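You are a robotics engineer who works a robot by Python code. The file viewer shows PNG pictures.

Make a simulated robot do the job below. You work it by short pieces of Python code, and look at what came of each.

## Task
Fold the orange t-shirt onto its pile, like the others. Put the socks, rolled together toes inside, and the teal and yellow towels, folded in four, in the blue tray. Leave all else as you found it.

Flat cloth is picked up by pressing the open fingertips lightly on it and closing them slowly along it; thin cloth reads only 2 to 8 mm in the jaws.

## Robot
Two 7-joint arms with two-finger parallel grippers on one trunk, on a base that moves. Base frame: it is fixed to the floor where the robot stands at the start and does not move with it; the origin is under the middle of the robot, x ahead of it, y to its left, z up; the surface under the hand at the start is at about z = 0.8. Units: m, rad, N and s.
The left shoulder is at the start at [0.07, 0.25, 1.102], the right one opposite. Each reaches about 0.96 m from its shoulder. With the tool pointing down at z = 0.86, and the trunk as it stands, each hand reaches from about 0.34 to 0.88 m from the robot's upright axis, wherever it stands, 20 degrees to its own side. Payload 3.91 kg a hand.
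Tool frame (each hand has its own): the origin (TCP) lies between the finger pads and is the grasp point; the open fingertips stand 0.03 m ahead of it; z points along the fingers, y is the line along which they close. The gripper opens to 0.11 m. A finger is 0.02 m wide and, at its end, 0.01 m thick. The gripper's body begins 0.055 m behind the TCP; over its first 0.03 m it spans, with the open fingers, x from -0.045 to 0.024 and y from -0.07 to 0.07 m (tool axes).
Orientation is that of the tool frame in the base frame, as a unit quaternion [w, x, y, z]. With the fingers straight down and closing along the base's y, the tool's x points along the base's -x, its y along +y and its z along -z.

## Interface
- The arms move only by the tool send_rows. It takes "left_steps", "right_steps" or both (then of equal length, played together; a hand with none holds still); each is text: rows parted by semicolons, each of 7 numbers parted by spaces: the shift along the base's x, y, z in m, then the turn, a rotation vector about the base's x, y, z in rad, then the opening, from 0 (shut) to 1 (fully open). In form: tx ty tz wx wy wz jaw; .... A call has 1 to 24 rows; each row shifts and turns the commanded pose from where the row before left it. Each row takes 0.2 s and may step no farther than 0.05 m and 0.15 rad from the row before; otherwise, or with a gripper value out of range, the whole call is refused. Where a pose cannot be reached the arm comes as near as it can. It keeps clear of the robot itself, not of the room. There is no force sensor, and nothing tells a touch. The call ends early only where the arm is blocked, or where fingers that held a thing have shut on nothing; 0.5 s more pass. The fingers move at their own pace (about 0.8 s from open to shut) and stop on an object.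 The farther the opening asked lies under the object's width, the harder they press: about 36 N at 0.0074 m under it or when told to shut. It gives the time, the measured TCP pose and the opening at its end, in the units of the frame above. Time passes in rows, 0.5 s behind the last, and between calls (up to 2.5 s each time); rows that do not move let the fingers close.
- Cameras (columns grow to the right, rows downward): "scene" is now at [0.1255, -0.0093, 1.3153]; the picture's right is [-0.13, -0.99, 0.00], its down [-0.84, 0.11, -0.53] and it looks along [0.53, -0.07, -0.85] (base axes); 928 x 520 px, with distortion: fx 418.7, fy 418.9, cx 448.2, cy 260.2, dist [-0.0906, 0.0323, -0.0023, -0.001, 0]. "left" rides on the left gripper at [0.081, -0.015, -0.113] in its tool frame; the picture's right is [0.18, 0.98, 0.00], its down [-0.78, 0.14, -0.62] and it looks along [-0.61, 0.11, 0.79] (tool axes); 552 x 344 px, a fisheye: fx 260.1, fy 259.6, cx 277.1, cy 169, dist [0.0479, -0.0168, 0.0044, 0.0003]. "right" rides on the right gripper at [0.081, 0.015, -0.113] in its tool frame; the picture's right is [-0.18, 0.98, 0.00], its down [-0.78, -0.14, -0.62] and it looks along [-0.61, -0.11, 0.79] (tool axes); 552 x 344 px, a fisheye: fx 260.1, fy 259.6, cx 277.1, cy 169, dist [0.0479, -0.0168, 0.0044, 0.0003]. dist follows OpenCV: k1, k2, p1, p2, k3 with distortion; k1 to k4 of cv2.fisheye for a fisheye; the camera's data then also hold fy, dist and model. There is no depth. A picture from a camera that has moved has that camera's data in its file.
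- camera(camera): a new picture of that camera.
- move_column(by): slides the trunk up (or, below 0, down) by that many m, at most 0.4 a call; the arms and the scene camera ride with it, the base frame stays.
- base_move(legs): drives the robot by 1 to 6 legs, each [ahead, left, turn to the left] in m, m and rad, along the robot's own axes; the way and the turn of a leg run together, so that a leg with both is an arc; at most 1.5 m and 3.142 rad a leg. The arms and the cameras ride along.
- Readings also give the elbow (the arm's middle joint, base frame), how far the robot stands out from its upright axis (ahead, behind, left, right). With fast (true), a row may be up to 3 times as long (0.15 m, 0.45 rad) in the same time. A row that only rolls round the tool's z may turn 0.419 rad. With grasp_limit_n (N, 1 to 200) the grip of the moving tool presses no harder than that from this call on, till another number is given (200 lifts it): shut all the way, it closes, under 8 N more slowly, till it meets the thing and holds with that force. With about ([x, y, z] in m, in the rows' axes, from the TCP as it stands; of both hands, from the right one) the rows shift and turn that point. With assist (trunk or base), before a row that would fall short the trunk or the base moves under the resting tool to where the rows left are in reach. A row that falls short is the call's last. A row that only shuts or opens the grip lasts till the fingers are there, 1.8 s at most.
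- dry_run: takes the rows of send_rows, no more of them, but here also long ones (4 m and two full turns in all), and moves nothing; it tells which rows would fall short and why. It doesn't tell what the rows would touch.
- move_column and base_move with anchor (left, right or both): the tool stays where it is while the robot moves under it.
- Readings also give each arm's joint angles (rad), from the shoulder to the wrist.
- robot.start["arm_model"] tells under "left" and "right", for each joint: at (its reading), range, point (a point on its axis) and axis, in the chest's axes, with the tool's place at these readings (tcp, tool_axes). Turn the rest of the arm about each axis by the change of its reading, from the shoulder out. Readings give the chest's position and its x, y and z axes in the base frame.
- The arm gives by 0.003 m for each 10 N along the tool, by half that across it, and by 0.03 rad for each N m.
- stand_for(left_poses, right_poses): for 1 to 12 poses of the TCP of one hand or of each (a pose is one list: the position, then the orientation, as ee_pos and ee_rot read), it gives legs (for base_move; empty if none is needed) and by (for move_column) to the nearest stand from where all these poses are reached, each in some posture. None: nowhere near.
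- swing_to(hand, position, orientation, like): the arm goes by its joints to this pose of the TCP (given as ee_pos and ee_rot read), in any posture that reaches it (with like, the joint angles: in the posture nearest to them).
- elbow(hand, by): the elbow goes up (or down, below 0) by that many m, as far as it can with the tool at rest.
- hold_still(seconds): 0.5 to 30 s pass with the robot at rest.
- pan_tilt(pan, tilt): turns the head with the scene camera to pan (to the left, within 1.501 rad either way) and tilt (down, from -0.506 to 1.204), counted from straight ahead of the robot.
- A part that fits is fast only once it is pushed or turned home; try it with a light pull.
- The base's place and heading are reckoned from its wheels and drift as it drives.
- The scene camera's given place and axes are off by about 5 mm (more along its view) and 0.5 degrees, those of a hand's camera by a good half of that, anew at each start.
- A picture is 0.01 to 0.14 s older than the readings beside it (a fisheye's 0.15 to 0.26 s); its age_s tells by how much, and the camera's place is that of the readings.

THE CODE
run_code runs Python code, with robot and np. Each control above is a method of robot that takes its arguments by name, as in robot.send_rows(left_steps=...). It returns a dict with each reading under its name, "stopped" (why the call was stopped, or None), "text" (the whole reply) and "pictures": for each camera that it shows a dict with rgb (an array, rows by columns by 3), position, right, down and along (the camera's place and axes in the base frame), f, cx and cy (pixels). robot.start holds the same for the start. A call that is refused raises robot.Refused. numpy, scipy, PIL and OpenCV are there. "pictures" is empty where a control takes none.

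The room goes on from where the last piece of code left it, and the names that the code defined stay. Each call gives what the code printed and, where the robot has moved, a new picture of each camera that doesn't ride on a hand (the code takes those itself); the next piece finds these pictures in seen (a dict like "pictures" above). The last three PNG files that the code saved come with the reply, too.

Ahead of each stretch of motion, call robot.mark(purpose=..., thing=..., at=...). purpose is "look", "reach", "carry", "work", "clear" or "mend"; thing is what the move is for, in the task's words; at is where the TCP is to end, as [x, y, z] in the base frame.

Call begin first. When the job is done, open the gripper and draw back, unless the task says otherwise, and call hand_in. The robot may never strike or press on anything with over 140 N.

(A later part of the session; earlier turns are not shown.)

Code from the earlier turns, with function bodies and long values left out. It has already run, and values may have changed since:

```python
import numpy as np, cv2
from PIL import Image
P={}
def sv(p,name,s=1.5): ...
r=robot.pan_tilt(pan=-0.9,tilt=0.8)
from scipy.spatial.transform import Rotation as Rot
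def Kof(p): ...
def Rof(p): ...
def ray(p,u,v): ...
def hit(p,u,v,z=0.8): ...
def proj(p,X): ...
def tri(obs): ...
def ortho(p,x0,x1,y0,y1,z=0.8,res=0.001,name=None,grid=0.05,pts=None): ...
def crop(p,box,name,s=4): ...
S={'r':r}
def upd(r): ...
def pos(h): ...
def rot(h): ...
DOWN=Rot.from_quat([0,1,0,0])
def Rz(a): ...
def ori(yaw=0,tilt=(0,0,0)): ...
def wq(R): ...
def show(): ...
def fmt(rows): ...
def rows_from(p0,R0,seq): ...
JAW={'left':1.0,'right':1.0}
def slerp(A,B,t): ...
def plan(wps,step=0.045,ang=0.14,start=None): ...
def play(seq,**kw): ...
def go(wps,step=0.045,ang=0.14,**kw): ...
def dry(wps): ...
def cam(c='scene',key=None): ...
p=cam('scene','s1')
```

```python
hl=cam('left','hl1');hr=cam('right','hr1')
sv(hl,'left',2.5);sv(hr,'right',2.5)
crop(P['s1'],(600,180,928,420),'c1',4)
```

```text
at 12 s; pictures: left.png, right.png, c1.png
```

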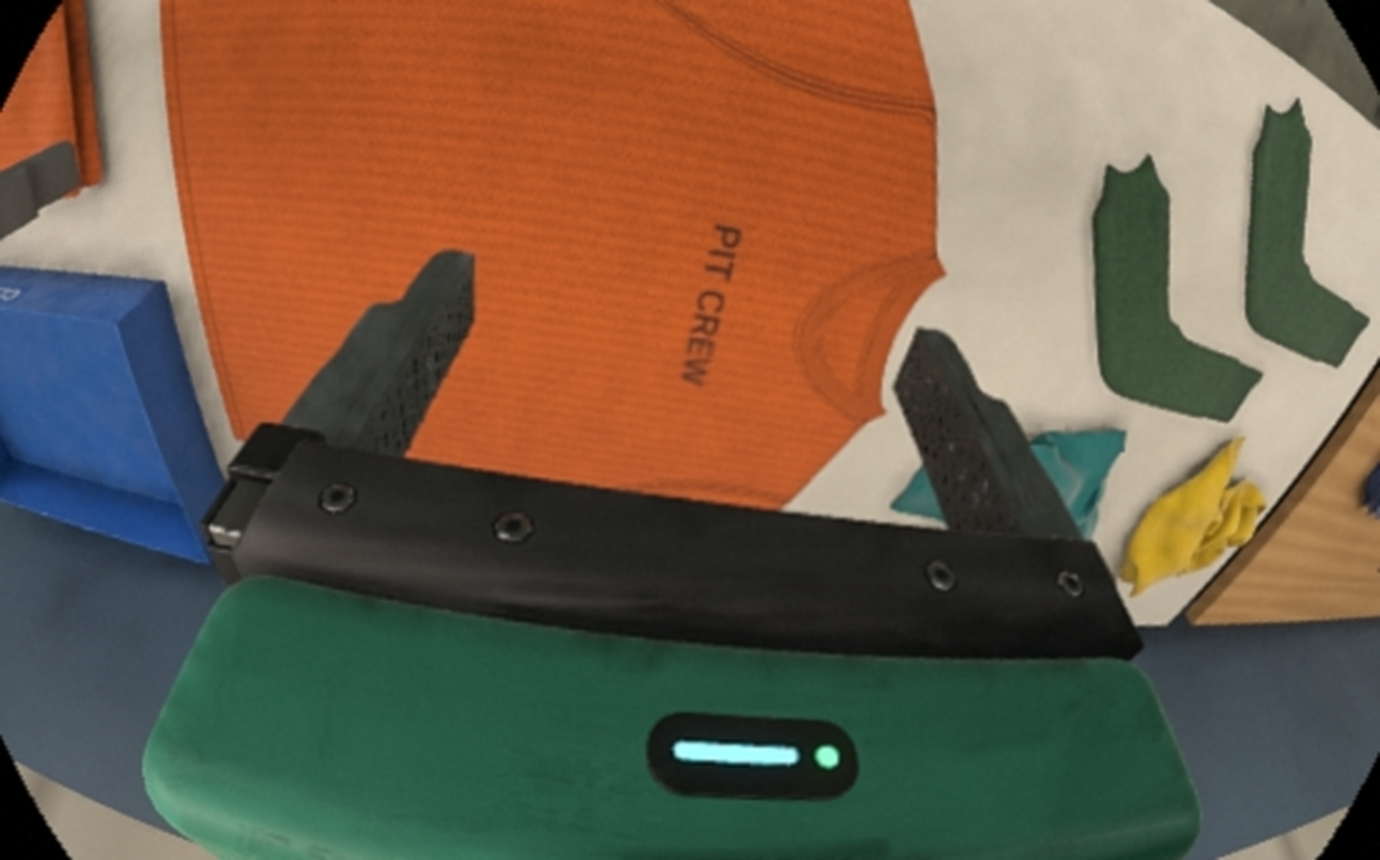

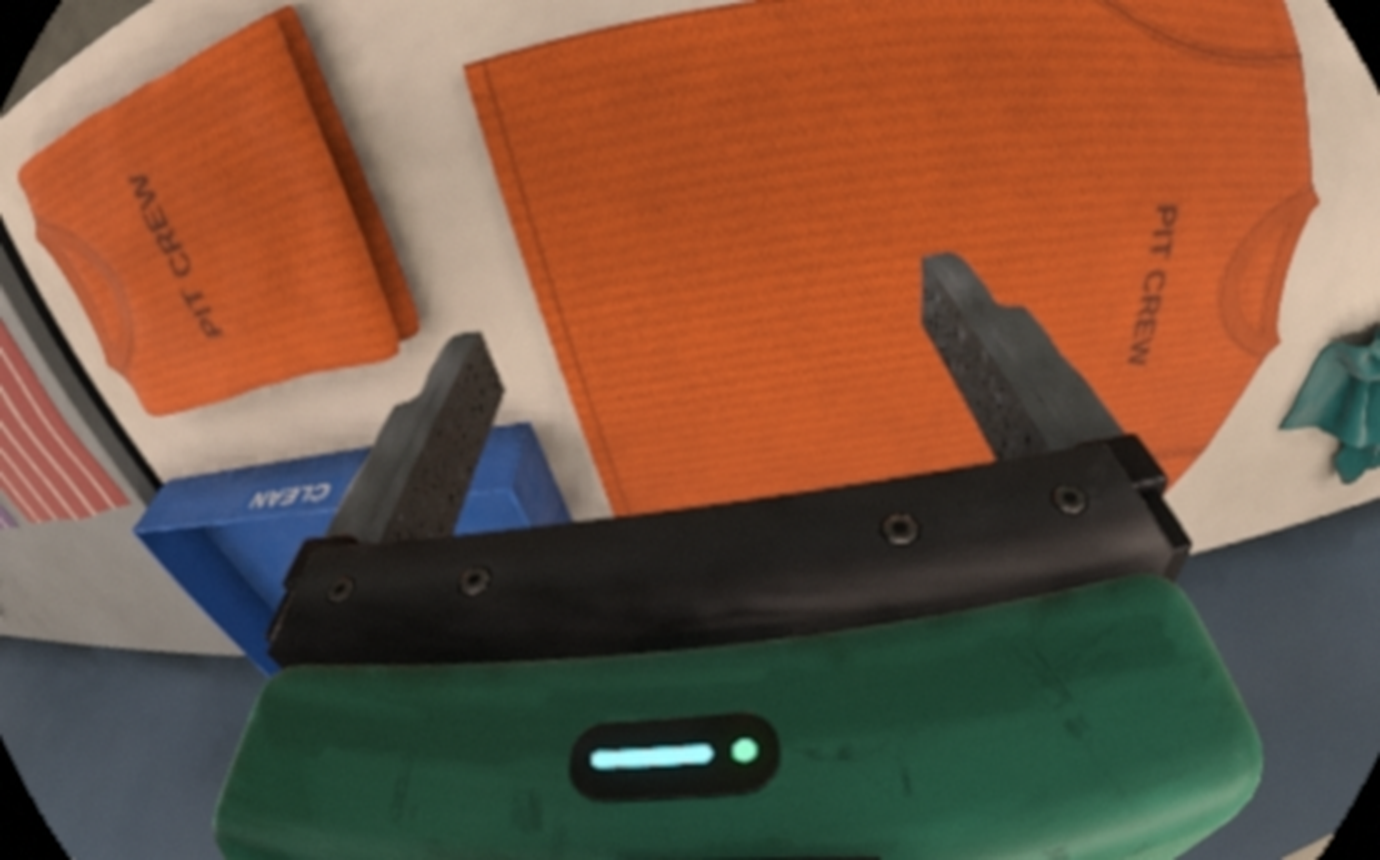

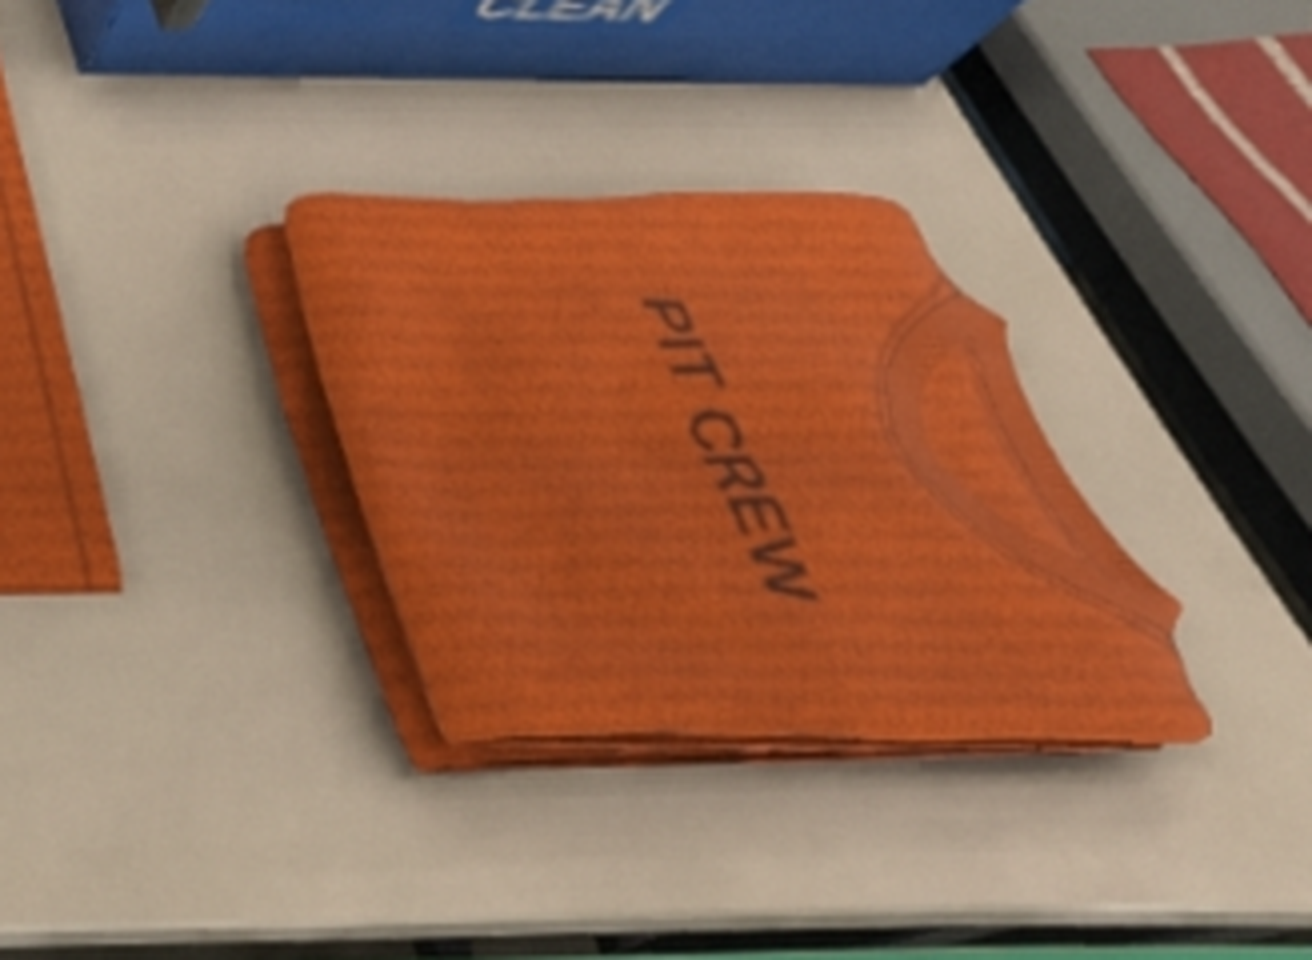

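```python
s=P['s1']
def L(u,v): return (hl,u/2.5-0.3,v/2.5-0.3)
def Rr(u,v): return (hr,u/2.5-0.3,v/2.5-0.3)
def C(u,v): return (s,600+u/4-0.4,180+v/4-0.4)
def T(n,o):
    X,e=tri(o);print(n,np.round(X,4),np.round(e,4));return X
T('neck near LR',[L(946,273),Rr(1320,202)])
T('neck far LR',[L(886,412),Rr(1281,341)])
T('neck near',[L(946,273),Rr(1320,202),(s,251,244)])
T('neck far',[L(886,412),Rr(1281,341),(s,270,185)])
T('hem near',[Rr(464,66),C(122,592)])
T('seam',[L(934,108),Rr(1298,55),(s,264,304)])
T('tray bl',[Rr(530,423),L(164,281),C(78,72)])
T('tray br',[Rr(165,482),C(925,84)])
T('tray tr',[Rr(134,529),(s,862,174)])
T('pile neck1',[Rr(108,368),C(1006,322)])
T('pile neck2',[Rr(36,236),C(1183,605)])
T('pile c1',[Rr(398,354),C(290,200)])
T('pile c2',[Rr(150,414),C(905,205)])
T('pile c3',[Rr(19,172),C(1213,738)])
T('pile c4',[Rr(274,13),C(445,742)])
T('pile low1',[Rr(419,332),C(246,235)])
T('pile low2',[Rr(294,7),C(418,772)])
T('P',[Rr(220,335),C(645,300)])
for n,(u,v) in dict(necknear=(251,244),neckfar=(270,185),seamnear=(264,304),sleevetip=(310,404),sleeve2=(399,353),pitnear=(391,328),hemnear=(630,327.5),pitfar=(408,130),sl2far=(417,117),seamfar=(308,143)).items(): print(n,np.round(hit(s,u,v,0.812),4))
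```

```text
neck near LR [ 0.5216 -0.2827  0.8061] [0.0025 0.0025]
neck far LR [ 0.6712 -0.291   0.8096] [0.002 0.002]
neck near [ 0.5202 -0.288   0.8123] [0.0041 0.0019 0.0024]
neck far [ 0.6689 -0.2954  0.815 ] [0.0037 0.0012 0.0029]
hem near [ 0.3364 -0.9788  0.8038] [0.0014 0.0014]
seam [ 0.39   -0.3412  0.8087] [0.0052 0.0033 0.0042]
tray bl [ 0.6164 -1.0231  0.8145] [0.007  0.0104 0.0038]
tray br [ 0.616  -1.5139  0.807 ] [0.0032 0.0032]
tray tr [ 0.6271 -1.5319  0.8743] [0.0011 0.0011]
pile neck1 [ 0.46   -1.4694  0.8089] [0.0024 0.0024]
pile neck2 [ 0.3032 -1.447   0.8213] [0.0004 0.0004]
pile c1 [ 0.5267 -1.1049  0.827 ] [0.0009 0.0009]
pile c2 [ 0.5223 -1.4384  0.82  ] [0.0002 0.0002]
pile c3 [ 0.243  -1.4151  0.8275] [0.0002 0.0002]
pile c4 [ 0.254  -1.0821  0.8335] [0.0007 0.0007]
pile low1 [ 0.5229 -1.0918  0.8037] [0.0006 0.0006]
pile low2 [ 0.2516 -1.0862  0.8017] [0.0016 0.0016]
P [ 0.4632 -1.2634  0.8304] [0.001 0.001]
necknear [ 0.5228 -0.2887  0.812 ]
neckfar [ 0.6752 -0.2941  0.812 ]
seamnear [ 0.393  -0.3419  0.812 ]
sleevetip [ 0.2188 -0.4491  0.812 ]
sleeve2 [ 0.2997 -0.5841  0.812 ]
pitnear [ 0.3441 -0.569   0.812 ]
hemnear [ 0.3329 -0.9761  0.812 ]
pitfar [ 0.8382 -0.5836  0.812 ]
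sl2far [ 0.8843 -0.6037  0.812 ]
seamfar [ 0.8023 -0.3552  0.812 ]
at 12 s; pictures: none, as the robot has not moved
```

```python
TH=-0.028
Ya=ori(-np.pi/2+TH)
GL=np.array([0.459,-0.343]);GR=np.array([0.442,-0.957])
wp=[{'left':([*GL,0.885],Ya,0.55),'right':([*GR,0.885],Ya,0.55)}]
dry(wp+[{'left':([*GL,0.835],Ya,None),'right':([*GR,0.835],Ya,None)},
 {'left':([0.37,GL[1],1.37],Ya,None),'right':([0.353,GR[1],1.37],Ya,None)},
 {'left':([0.66,GL[1],1.10],Ya,None),'right':([0.643,GR[1],1.10],Ya,None)},
 {'left':([0.37,GL[1],0.845],Ya,None),'right':([0.353,GR[1],0.845],Ya,None)}])
```

```text
10 rows: every row is in reach
at 12 s; pictures: scene
```

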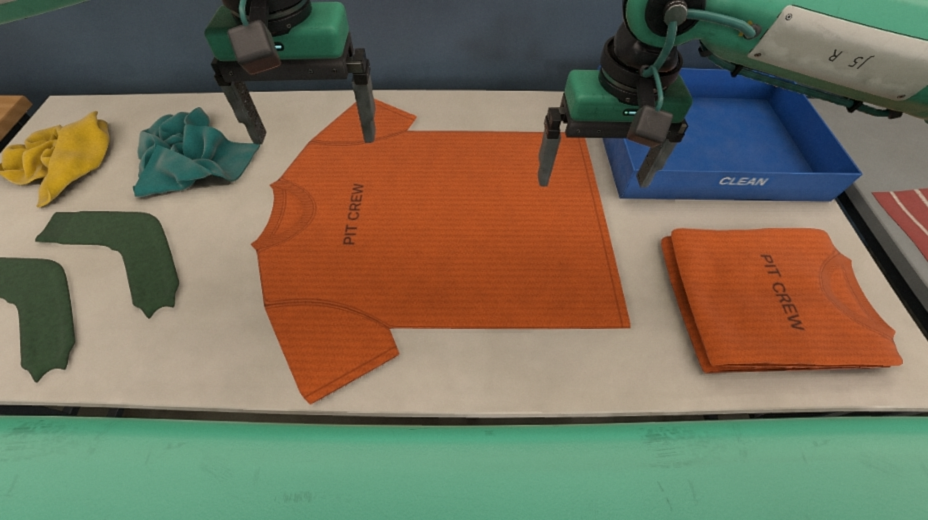

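```python
robot.mark(purpose='reach',thing='orange t-shirt',at=[*GL,0.835])
go(wp)
show()
hl=cam('left','hl2');hr=cam('right','hr2')
sv(hl,'left',2.5);sv(hr,'right',2.5)
```

```text
left rows 12 at [ 0.4582 -0.3433  0.8856] err [-0.0008 -0.0003  0.0006] rot err 0.007 open 0.06
right rows 12 at [ 0.4417 -0.9576  0.8868] err [-0.0003 -0.0006  0.0018] rot err 0.003 open 0.06
left [ 0.4582 -0.3433  0.8856] z [-0.001  0.004 -1.   ] y [ 1.    -0.023 -0.001] open 0.06 q [1.332, 1.045, -1.738, 1.897, 1.323, -1.26, -0.67] elb [0.2279, -0.0762, 1.1959]
right [ 0.4417 -0.9576  0.8868] z [ 0.003 -0.    -1.   ] y [ 1.    -0.028  0.003] open 0.06 q [1.211, 0.995, -1.588, 1.923, -1.873, 1.34, -0.6] elb [0.2112, -1.2369, 1.168]
base [-0.0661, -0.6555, -0.026] chest [-0.0617, -0.6559, 1.2505] t 15.2 stopped None
at 15 s; pictures: scene, left.png, right.png
```

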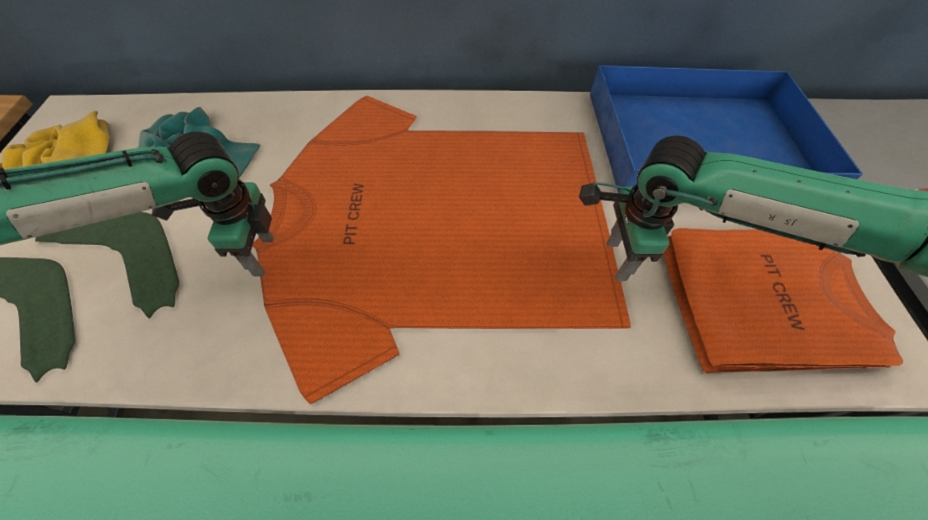

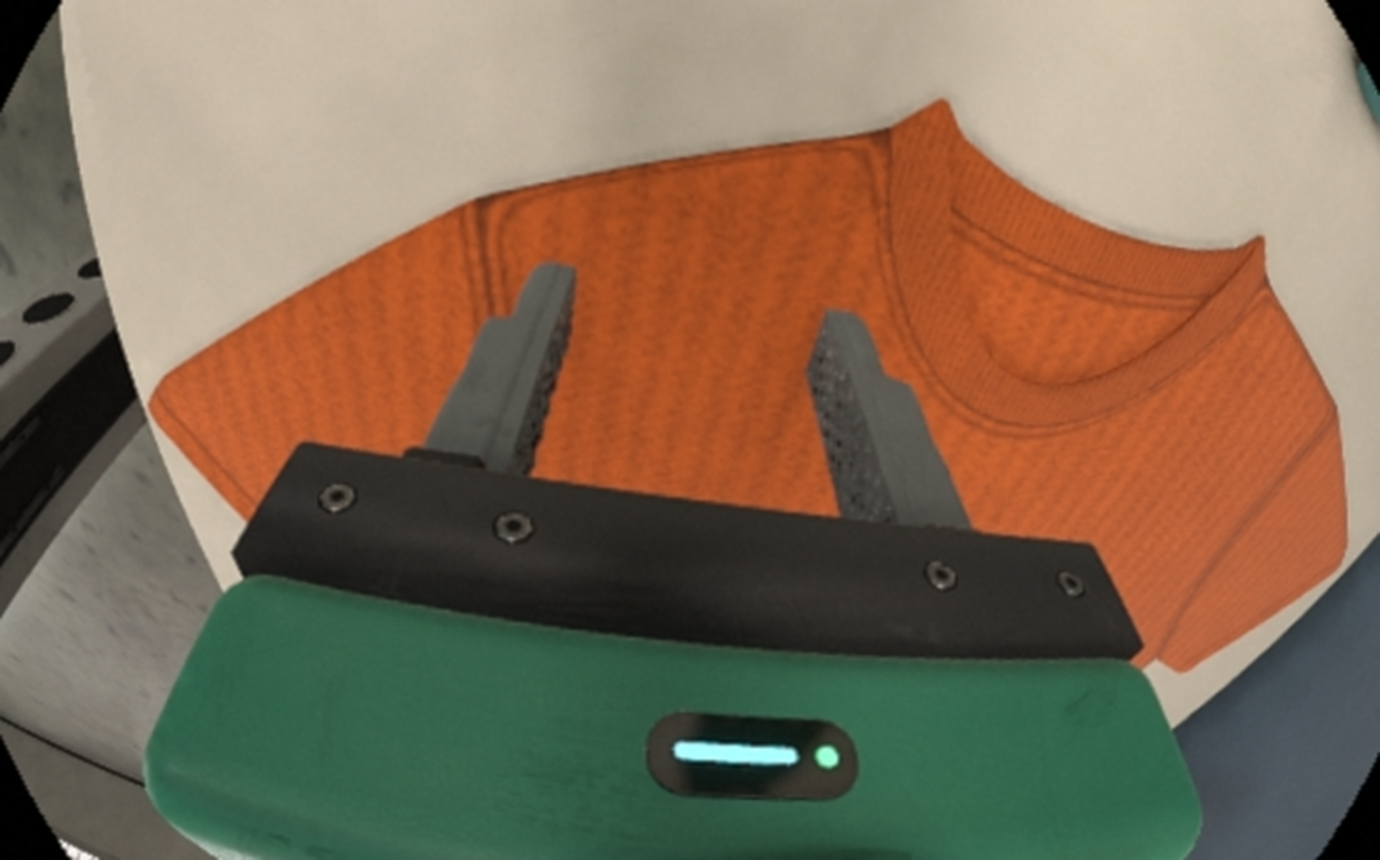

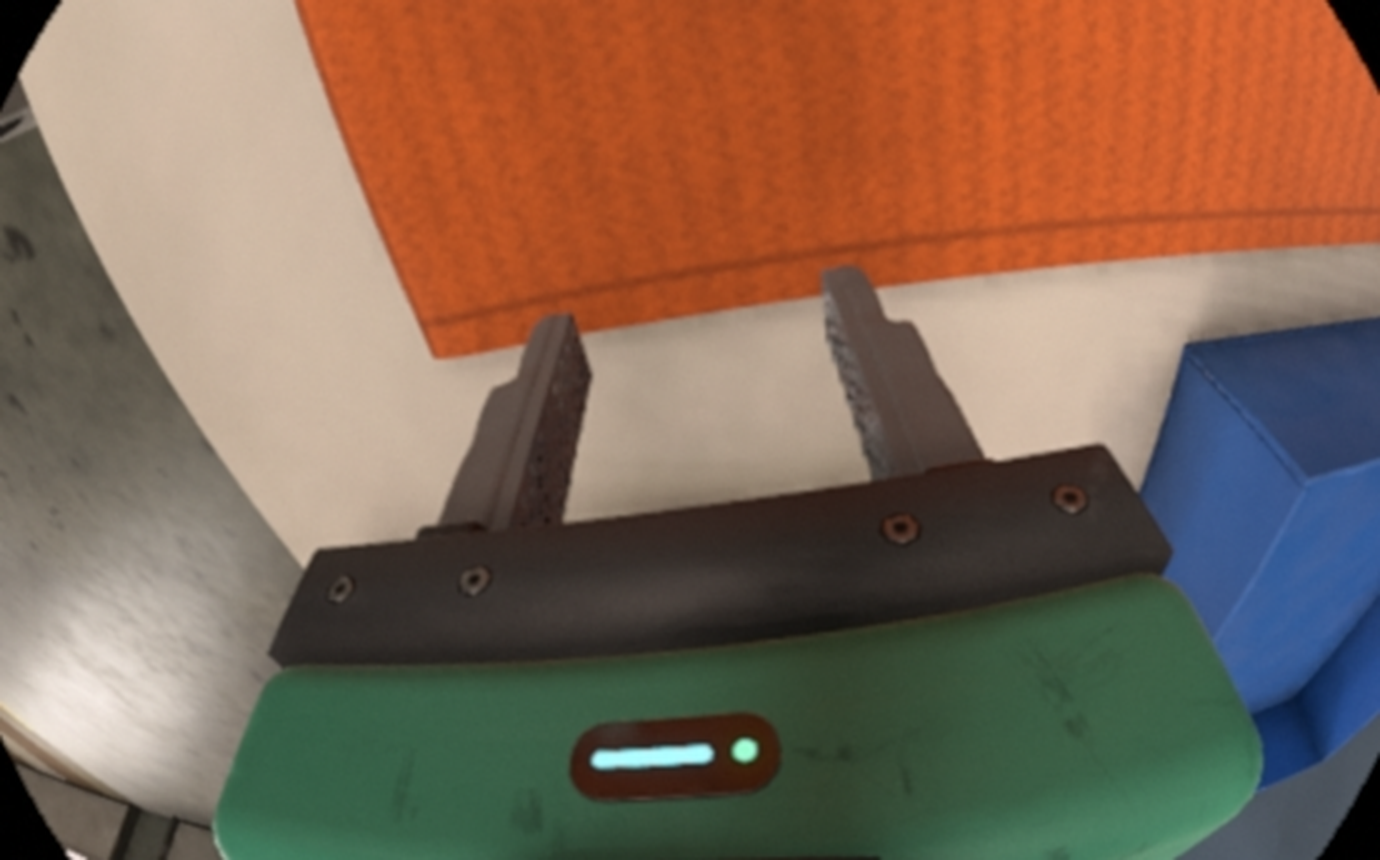

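```python
P['s2']=seen['scene']
def L1(u,v): return (P['hl1'],u/2.5-0.3,v/2.5-0.3)
def R1(u,v): return (P['hr1'],u/2.5-0.3,v/2.5-0.3)
T('neck near LL',[L(943,98),L1(946,273)])
T('neck far LL',[L(1262,236),L1(886,412)])
T('seam LL',[L(482,198),L1(934,108)])
T('neck near Ls',[L(943,98),(s,251,244)])
T('neck far Ls',[L(1262,236),(s,270,185)])
T('hem RR',[Rr(436,358),R1(464,66)])
T('hem Rs',[Rr(436,358),C(122,592)])
T('tray RR',[Rr(1186,345),R1(530,423)])
T('tray top',[Rr(1304,485),L1(119,322)])
for z in (0.80,0.81):
    print(z,[np.round(hit(*L(*a),z),3) for a in[(943,98),(1262,236),(482,198),(690,156),(150,403)]],[np.round(hit(*Rr(*a),z),3) for a in [(436,358),(720,308)]])
print('far tip',hit(P['s2'],367,96,0.806),hit(P['s2'],584,132.5,0.806))
```

```text
neck near LL [ 0.523  -0.2793  0.8001] [0.0017 0.0017]
neck far LL [ 0.6758 -0.2861  0.8016] [0.0014 0.0014]
seam LL [ 0.3871 -0.3349  0.7983] [0.0007 0.0007]
neck near Ls [ 0.5285 -0.2808  0.799 ] [0.0032 0.0032]
neck far Ls [ 0.6883 -0.286   0.7952] [0.0021 0.0021]
hem RR [ 0.3369 -0.9788  0.8003] [0.0001 0.0001]
hem Rs [ 0.337 -0.98   0.801] [0.0014 0.0014]
tray RR [ 0.6349 -1.0306  0.8032] [0.0021 0.0021]
tray top [ 0.5943 -0.9925  0.9117] [0.0039 0.0039]
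0.8 [array([ 0.525, -0.279,  0.8  ]), array([ 0.68 , -0.286,  0.8  ]), array([ 0.388, -0.335,  0.8  ]), array([ 0.452, -0.313,  0.8  ]), array([ 0.212, -0.443,  0.8  ])] [array([ 0.337, -0.979,  0.8  ]), array([ 0.445, -0.982,  0.8  ])]
0.81 [array([ 0.521, -0.278,  0.81 ]), array([ 0.668, -0.285,  0.81 ]), array([ 0.391, -0.331,  0.81 ]), array([ 0.452, -0.311,  0.81 ]), array([ 0.224, -0.433,  0.81 ])] [array([ 0.343, -0.974,  0.81 ]), array([ 0.446, -0.977,  0.81 ])]
far tip [ 0.97782096 -0.4745579   0.806     ] [ 0.82986366 -0.99792834  0.806     ]
at 15 s; pictures: none, as the robot has not moved
```

```python
GL=np.array([0.461,-0.337]);GR=np.array([0.4445,-0.961])
go([{'left':([*GL,0.842],Ya,None),'right':([*GR,0.842],Ya,None)},{'left':([*GL,0.826],Ya,None),'right':([*GR,0.826],Ya,None),'step':0.008}])
hl=cam('left');hr=cam('right')
sv(hl,'left',2);sv(hr,'right',2)
```

```text
left rows 4 at [ 0.4605 -0.3368  0.831 ] err [-0.0005  0.0002  0.005 ] rot err 0.013 open 0.06
right rows 4 at [ 0.4442 -0.9604  0.8348] err [-0.0003  0.0006  0.0088] rot err 0.008 open 0.0598
at 16 s; pictures: scene, left.png, right.png
```

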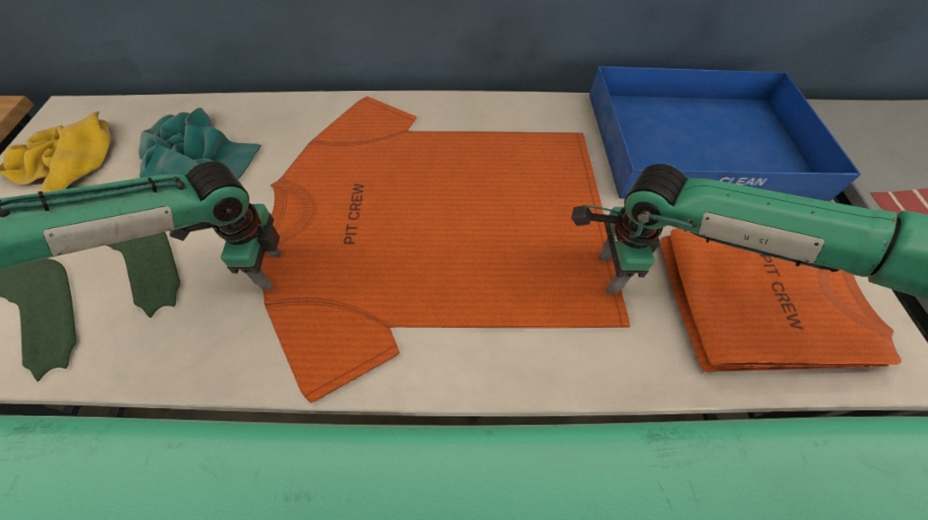

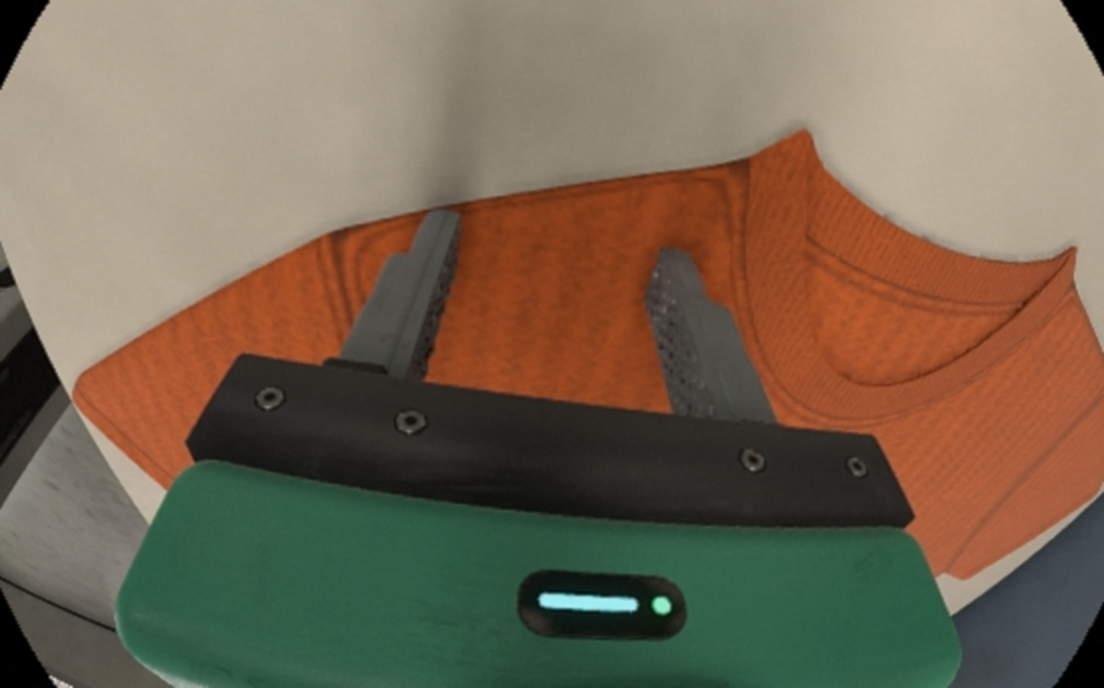

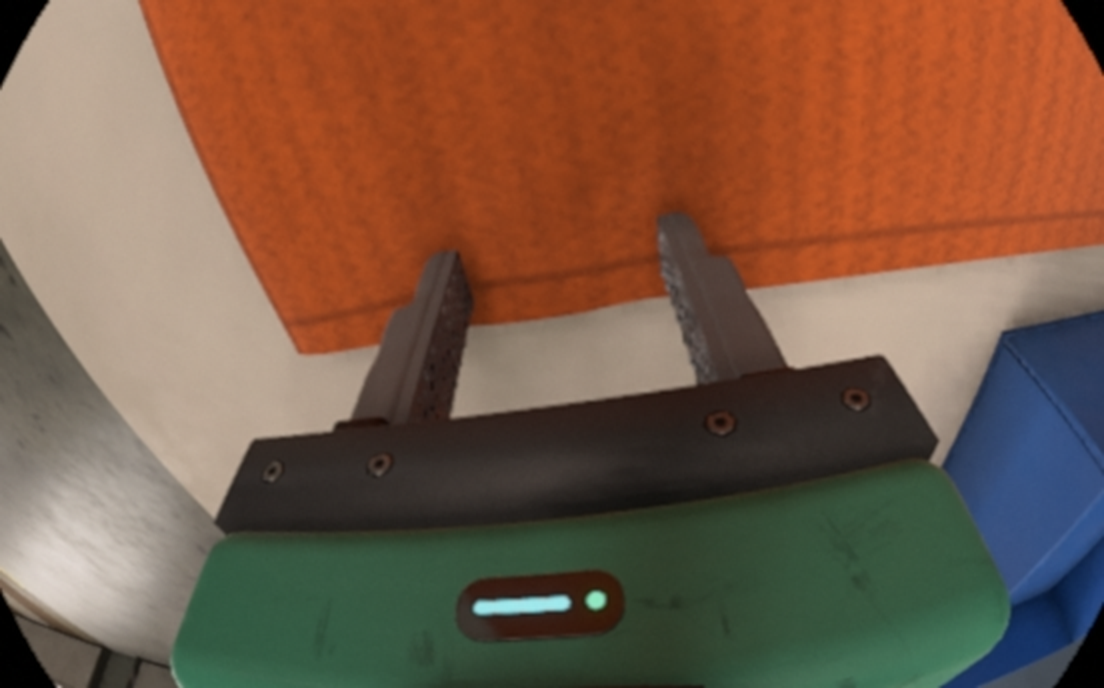

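```python
r=upd(robot.send_rows(left_steps='0 0 0.001 0 0 0 0.5',right_steps='0 0 0.004 0 0 0 0.5'))
print(r['text'])
```

```text
clock: 17.1
left_ee_pos: [0.4608, -0.337, 0.8309]
left_ee_rot: [0.002, 0.718, 0.696, -0.001]
left_opening: 0.0533
left_joint angles: [1.239, 1.009, -1.754, 1.805, 1.271, -1.164, -0.705]
left_elbow: [0.2329, -0.0841, 1.1719]
right_ee_pos: [0.4445, -0.9601, 0.8349]
right_ee_rot: [0.002, 0.717, 0.697, 0.002]
right_opening: 0.0542
right_joint angles: [1.133, 0.956, -1.611, 1.836, -1.937, 1.257, -0.62]
right_elbow: [0.215, -1.2271, 1.1461]
left joints allow a turn about the tool's z of: [2.269, -3.84]
right joints allow a turn about the tool's z of: [3.665, -2.443]
trunk travel left (down, up): [-0.687, 0.253]
robot x, y, heading: [-0.0661, -0.6555, -0.026]
stands out: [0.58, 0.29, 0.66, 0.64]
chest position: [-0.0637, -0.6559, 1.2505]
chest axes: [[0.9998, -0.0221, -0.0017], [0.0221, 0.9998, 0.0], [0.0017, 0.0, 1.0]]
head pan, tilt: [-0.002, 1.0]
at 17 s; pictures: scene
```

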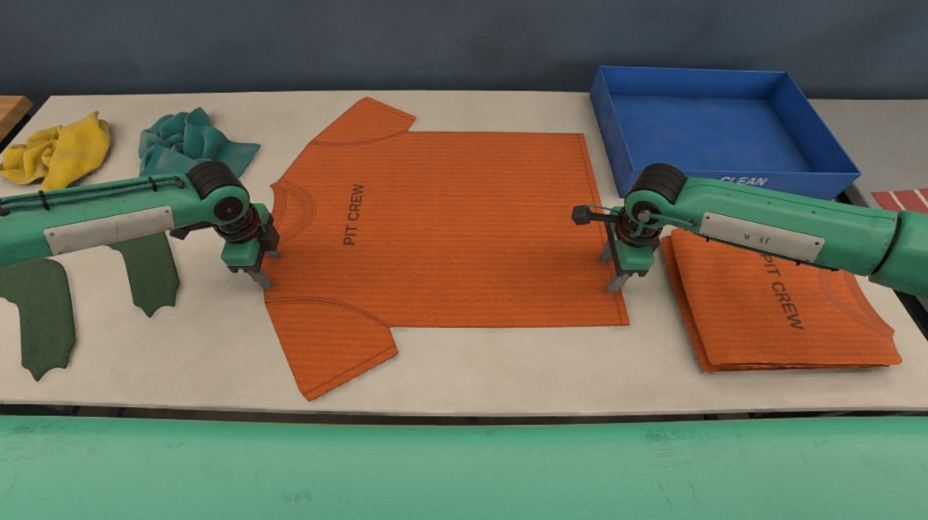

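```python
CMD={'left':(np.array([*GL,0.827]),Ya),'right':(np.array([*GR,0.830]),Ya)}
JAW.update(left=0.5,right=0.5)
def sync(*hs):
    for h in hs or ('left','right'): CMD[h]=(pos(h),rot(h))
_plan=plan
def plan(wps,step=0.045,ang=0.14,start=None):
    return _plan(wps,step,ang,start or {h:(CMD[h][0],CMD[h][1],JAW[h]) for h in CMD})
def play(seq,**kw):
    hs=list(seq); rows={h:rows_from(*CMD[h],seq[h]) for h in hs}; n=len(rows[hs[0]])
    k=int(np.ceil(n/24)); b=np.linspace(0,n,k+1).round().astype(int)
    for a,c in zip(b[:-1],b[1:]):
        r=upd(robot.send_rows(**{h+'_steps':fmt(rows[h][a:c]) for h in hs},**kw))
        for h in hs: JAW[h]=seq[h][c-1][2]; CMD[h]=seq[h][c-1][:2]
        if r['stopped']:
            print('STOPPED',r['stopped']); print(r['text'][:900]); sync(*hs); return False
    for h in hs:
        e=pos(h)-seq[h][-1][0]
        print(h,'rows',n,'at',np.round(pos(h),4),'err',np.round(e,4),'rot err %.3f'%(rot(h)*seq[h][-1][1].inv()).magnitude(),'open',S['r'][h+'_opening'])
    return True
def dry(wps):
    seq=plan(wps,step=0.25,ang=0.8)
    r=robot.dry_run(**{h+'_steps':fmt(rows_from(*CMD[h],seq[h])) for h in seq}); print(len(seq[list(seq)[0]]),'rows:',r['text'][:1200])
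def hands(s=2):
    global hl,hr
    hl=cam('left');hr=cam('right')
    a=np.hstack([hl['rgb'],hr['rgb']]); Image.fromarray(a).resize((int(1104*1.4),int(344*1.4)),Image.LANCZOS).save('hands.png')
N=(None,None,None)
def J(j): return (None,None,j)
robot.mark(purpose='reach',thing='orange t-shirt',at=[*GL,0.831])
go([{'left':J(0),'right':J(0),'n':8},{'left':N,'right':N,'n':1}])
hands()
```

```text
left rows 9 at [ 0.4616 -0.3375  0.8309] err [ 0.0006 -0.0005  0.0039] rot err 0.008 open 0.0061
right rows 9 at [ 0.4445 -0.9596  0.8349] err [0.     0.0014 0.0049] rot err 0.003 open 0.0072
at 25 s; pictures: scene, hands.png
```

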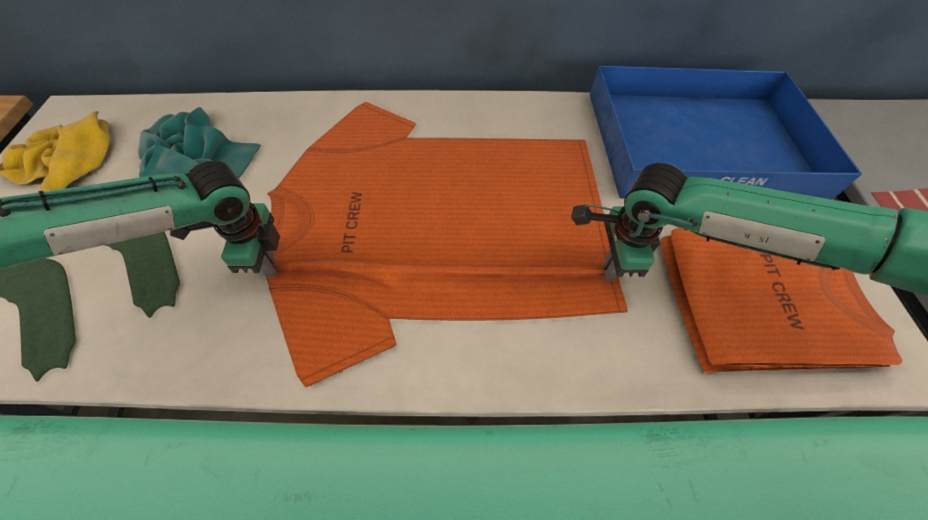

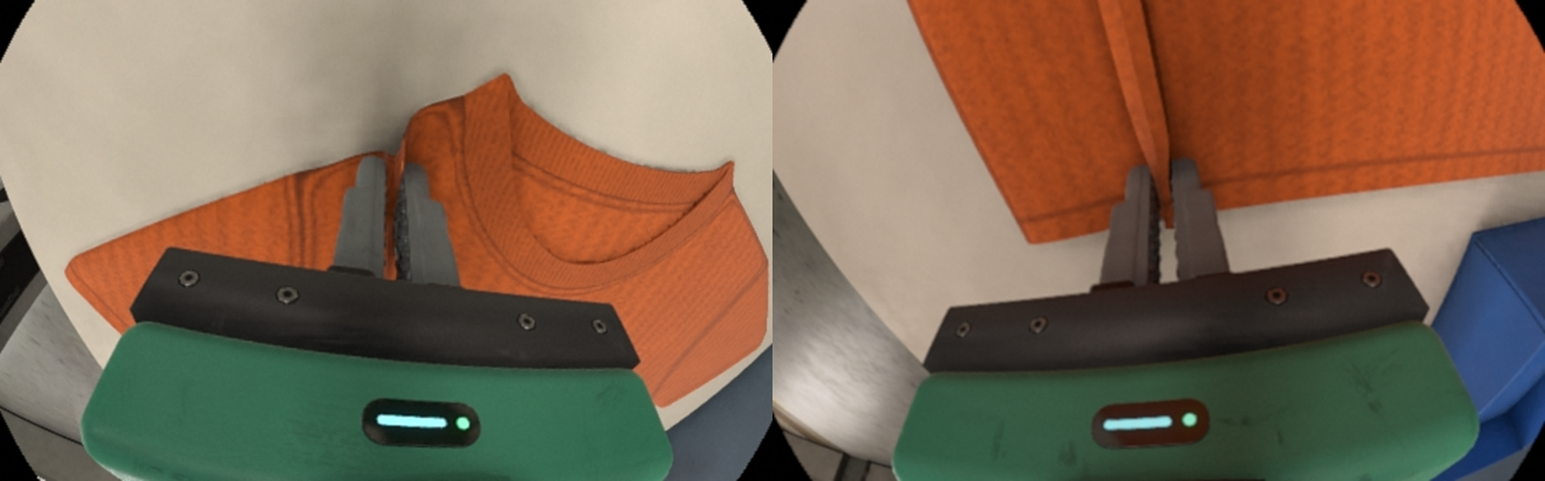

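```python
def both(x,z,spread=0.004,j=None,R=None):
    return {'left':([x,GL[1]+spread,z],R,j),'right':([x-0.0165,GR[1]-spread,z+0.004],R,j)}
robot.mark(purpose='work',thing='orange t-shirt',at=[0.37,GL[1],1.36])
go([dict(both(0.461,0.86,0.002),step=0.02),both(0.45,1.10),both(0.38,1.33),dict(both(0.37,1.36),step=0.02)],step=0.04)
hands();show()
```

```text
left rows 18 at [ 0.3694 -0.3325  1.3603] err [-0.0006  0.0005  0.0003] rot err 0.004 open 0.0058
right rows 18 at [ 0.3518 -0.9652  1.3646] err [-0.0017 -0.0002  0.0006] rot err 0.003 open 0.0035
left [ 0.3694 -0.3325  1.3603] z [ 0.001 -0.004 -1.   ] y [ 1.    -0.028  0.001] open 0.0058 q [2.344, 1.091, -1.658, 1.934, 2.145, -1.981, -0.625] elb [0.1631, -0.065, 1.392]
right [ 0.3518 -0.9652  1.3646] z [-0.003  0.    -1.   ] y [ 1.    -0.028 -0.003] open 0.0035 q [2.37, 1.026, -1.677, 1.948, -0.951, 1.941, -0.546] elb [0.1489, -1.242, 1.4112]
base [-0.0661, -0.6555, -0.026] chest [-0.0624, -0.6558, 1.2517] t 30.0 stopped None
at 30 s; pictures: scene, hands.png
```

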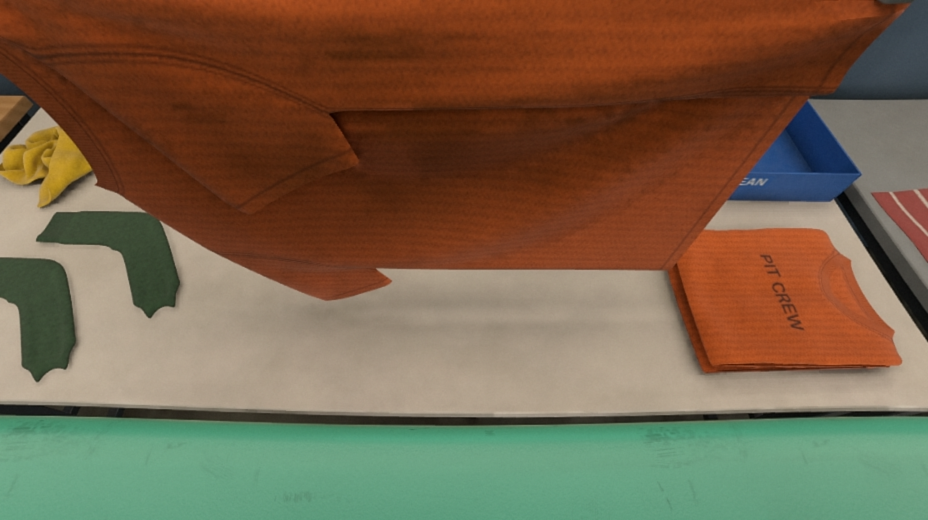

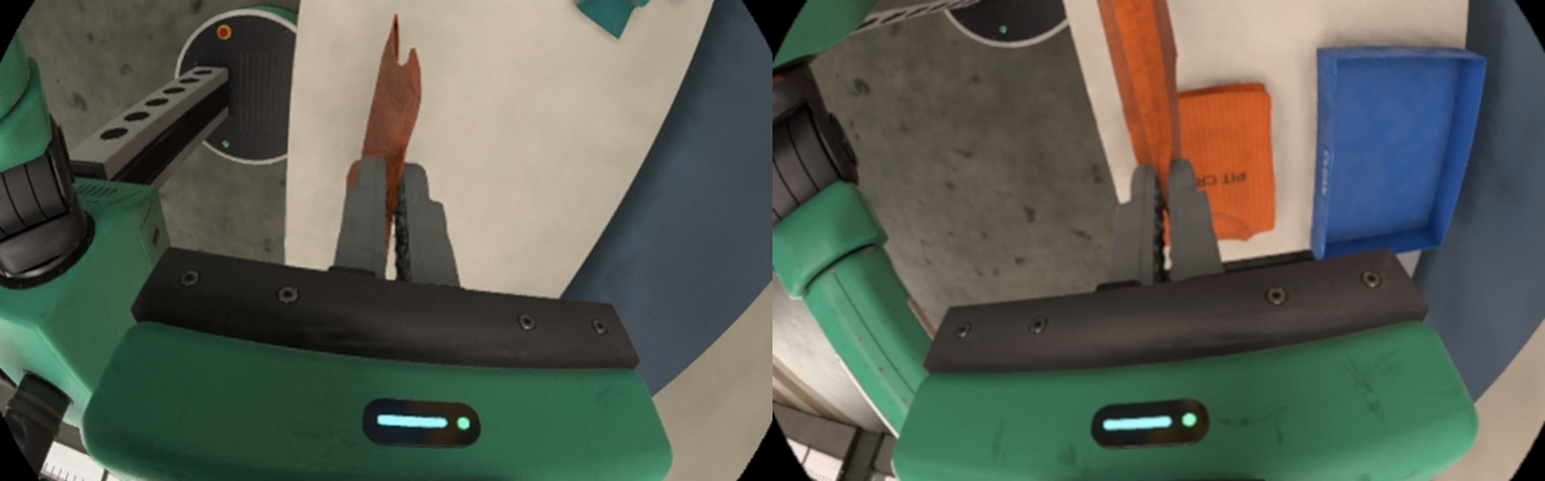

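```python
s=seen['scene']
def hitx(p,u,v,x):
    d=ray(p,u,v); return p['position']+d*(x-p['position'][0])/d[0]
print(hitx(s,328,301,0.37),hitx(s,550,270,0.36),hitx(s,245,213,0.35),hitx(s,500,108,0.35))
robot.mark(purpose='work',thing='orange t-shirt',at=[0.66,GL[1],1.085])
go([dict(both(0.40,1.335,0.003),step=0.02),both(0.64,1.11,0.003),dict(both(0.66,1.085,0.003),step=0.02)],step=0.035)
hands()
```

```text
[ 0.37       -0.47138447  0.8643608 ] [ 0.36       -0.80894181  0.96457725] [ 0.35       -0.44297074  1.11515893] [ 0.35       -0.70827734  1.24438874]
left rows 14 at [ 0.6591 -0.3331  1.0845] err [-0.0009  0.0009 -0.0005] rot err 0.009 open 0.0058
right rows 14 at [ 0.6421 -0.9638  1.0887] err [-0.0014  0.0002 -0.0003] rot err 0.004 open 0.0035
at 34 s; pictures: scene, hands.png
```

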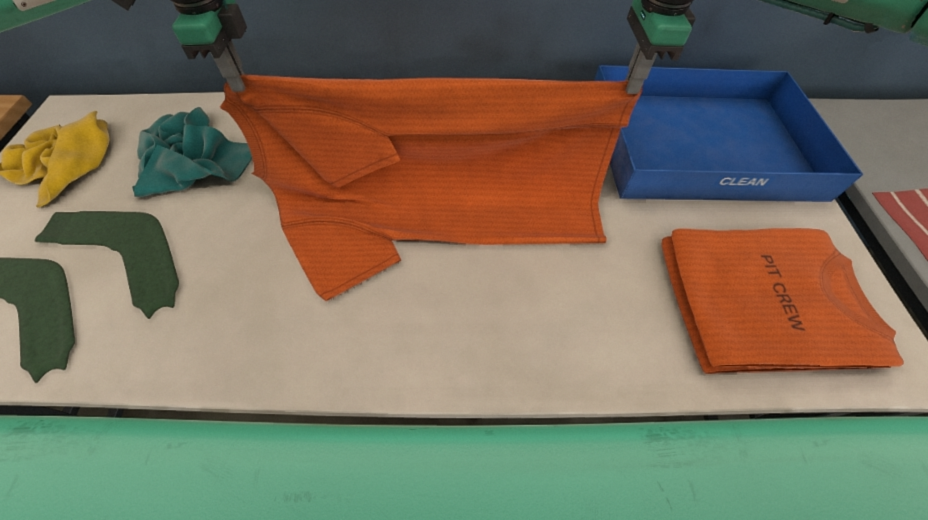

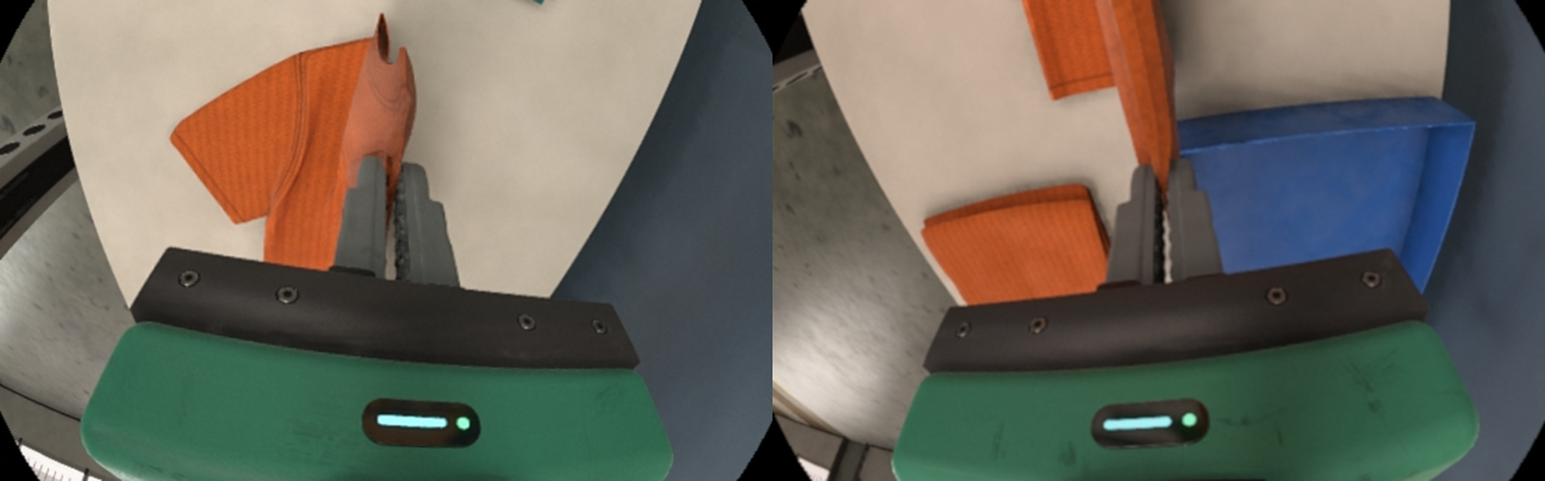

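```python
s=seen['scene']
for a in [(326,301),(401,261),(397,240),(450,243),(500,243.5),(606,243),(285,228)]: print(a,np.round(hit(s,*a,0.803),3))
print(hit(hr,(1053-773)/1.4,99/1.4,0.803),hit(hl,170/1.4,135/1.4,0.803),hit(hl,265/1.4,250/1.4,0.803),hit(hl,302/1.4,53/1.4,0.803))
crop(s,(200,50,680,320),'c1',3)
```

```text
(326, 301) [ 0.402 -0.449  0.803]
(401, 261) [ 0.484 -0.58   0.803]
(397, 240) [ 0.532 -0.571  0.803]
(450, 243) [ 0.522 -0.673  0.803]
(500, 243.5) [ 0.519 -0.769  0.803]
(606, 243) [ 0.515 -0.977  0.803]
(285, 228) [ 0.567 -0.345  0.803]
[ 0.51440504 -0.9700212   0.803     ] [ 0.39594193 -0.43843057  0.803     ] [ 0.51682642 -0.6124931   0.803     ] [ 0.56678439 -0.32904811  0.803     ]
at 34 s; pictures: c1.png
```

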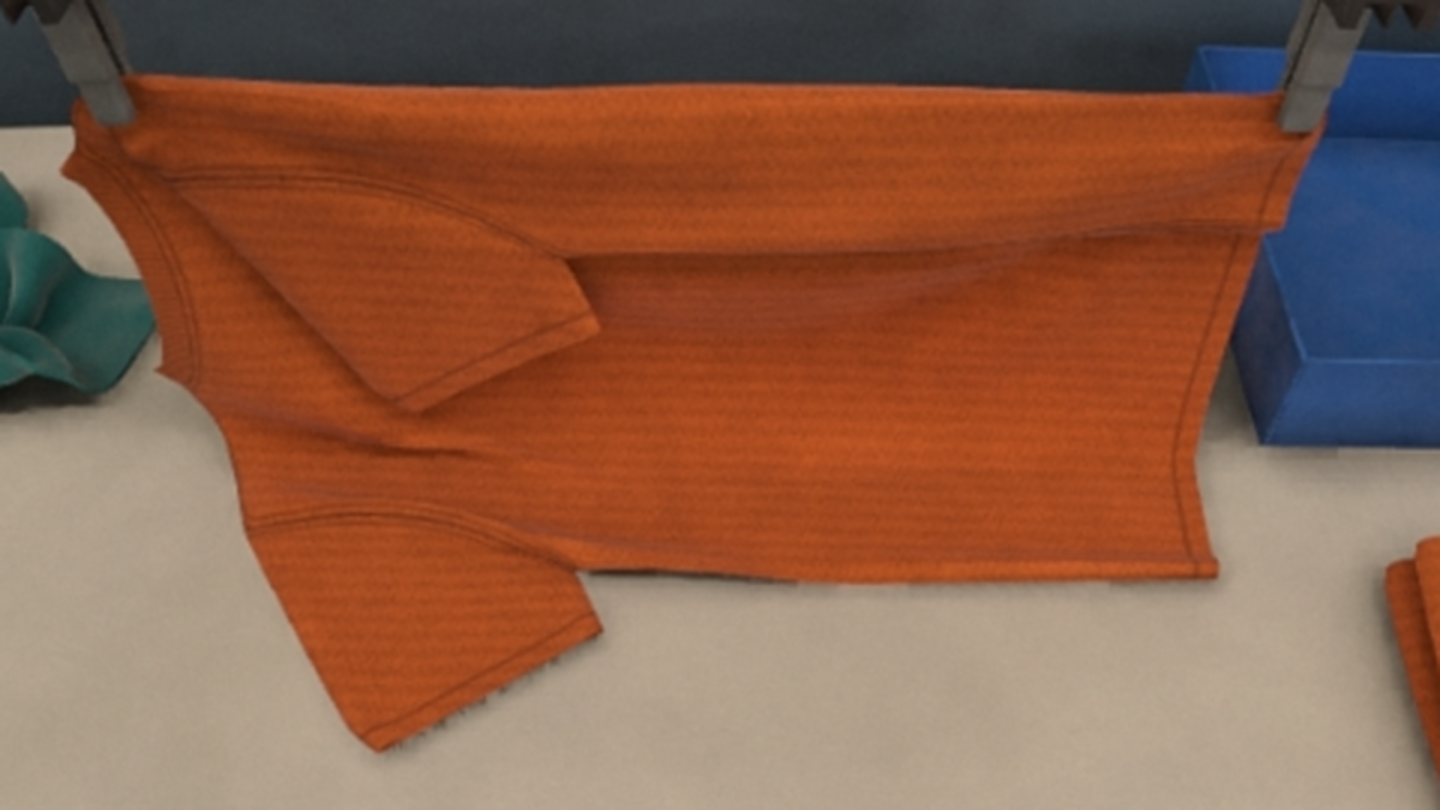

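```python
Yt=ori(-np.pi/2+TH,(0,-0.5,0))
print(Yt.as_matrix()[:,2])
wp=[dict(both(0.64,1.078,0.003),step=0.025),both(0.605,1.056,0.003),both(0.39,0.86,0.003,R=Yt),dict(both(0.371,0.843,0.002),step=0.015)]
dry(wp)
robot.mark(purpose='work',thing='orange t-shirt',at=[0.371,GL[1],0.843])
go(wp,step=0.03)
hands()
```

```text
[ 0.47942554  0.         -0.87758256]
6 rows: every row is in reach
left rows 15 at [ 0.371  -0.3344  0.8435] err [0.     0.0006 0.0005] rot err 0.003 open 0.0056
right rows 15 at [ 0.3523 -0.9627  0.8474] err [-0.0022  0.0003  0.0004] rot err 0.005 open 0.0035
at 40 s; pictures: scene, hands.png
```

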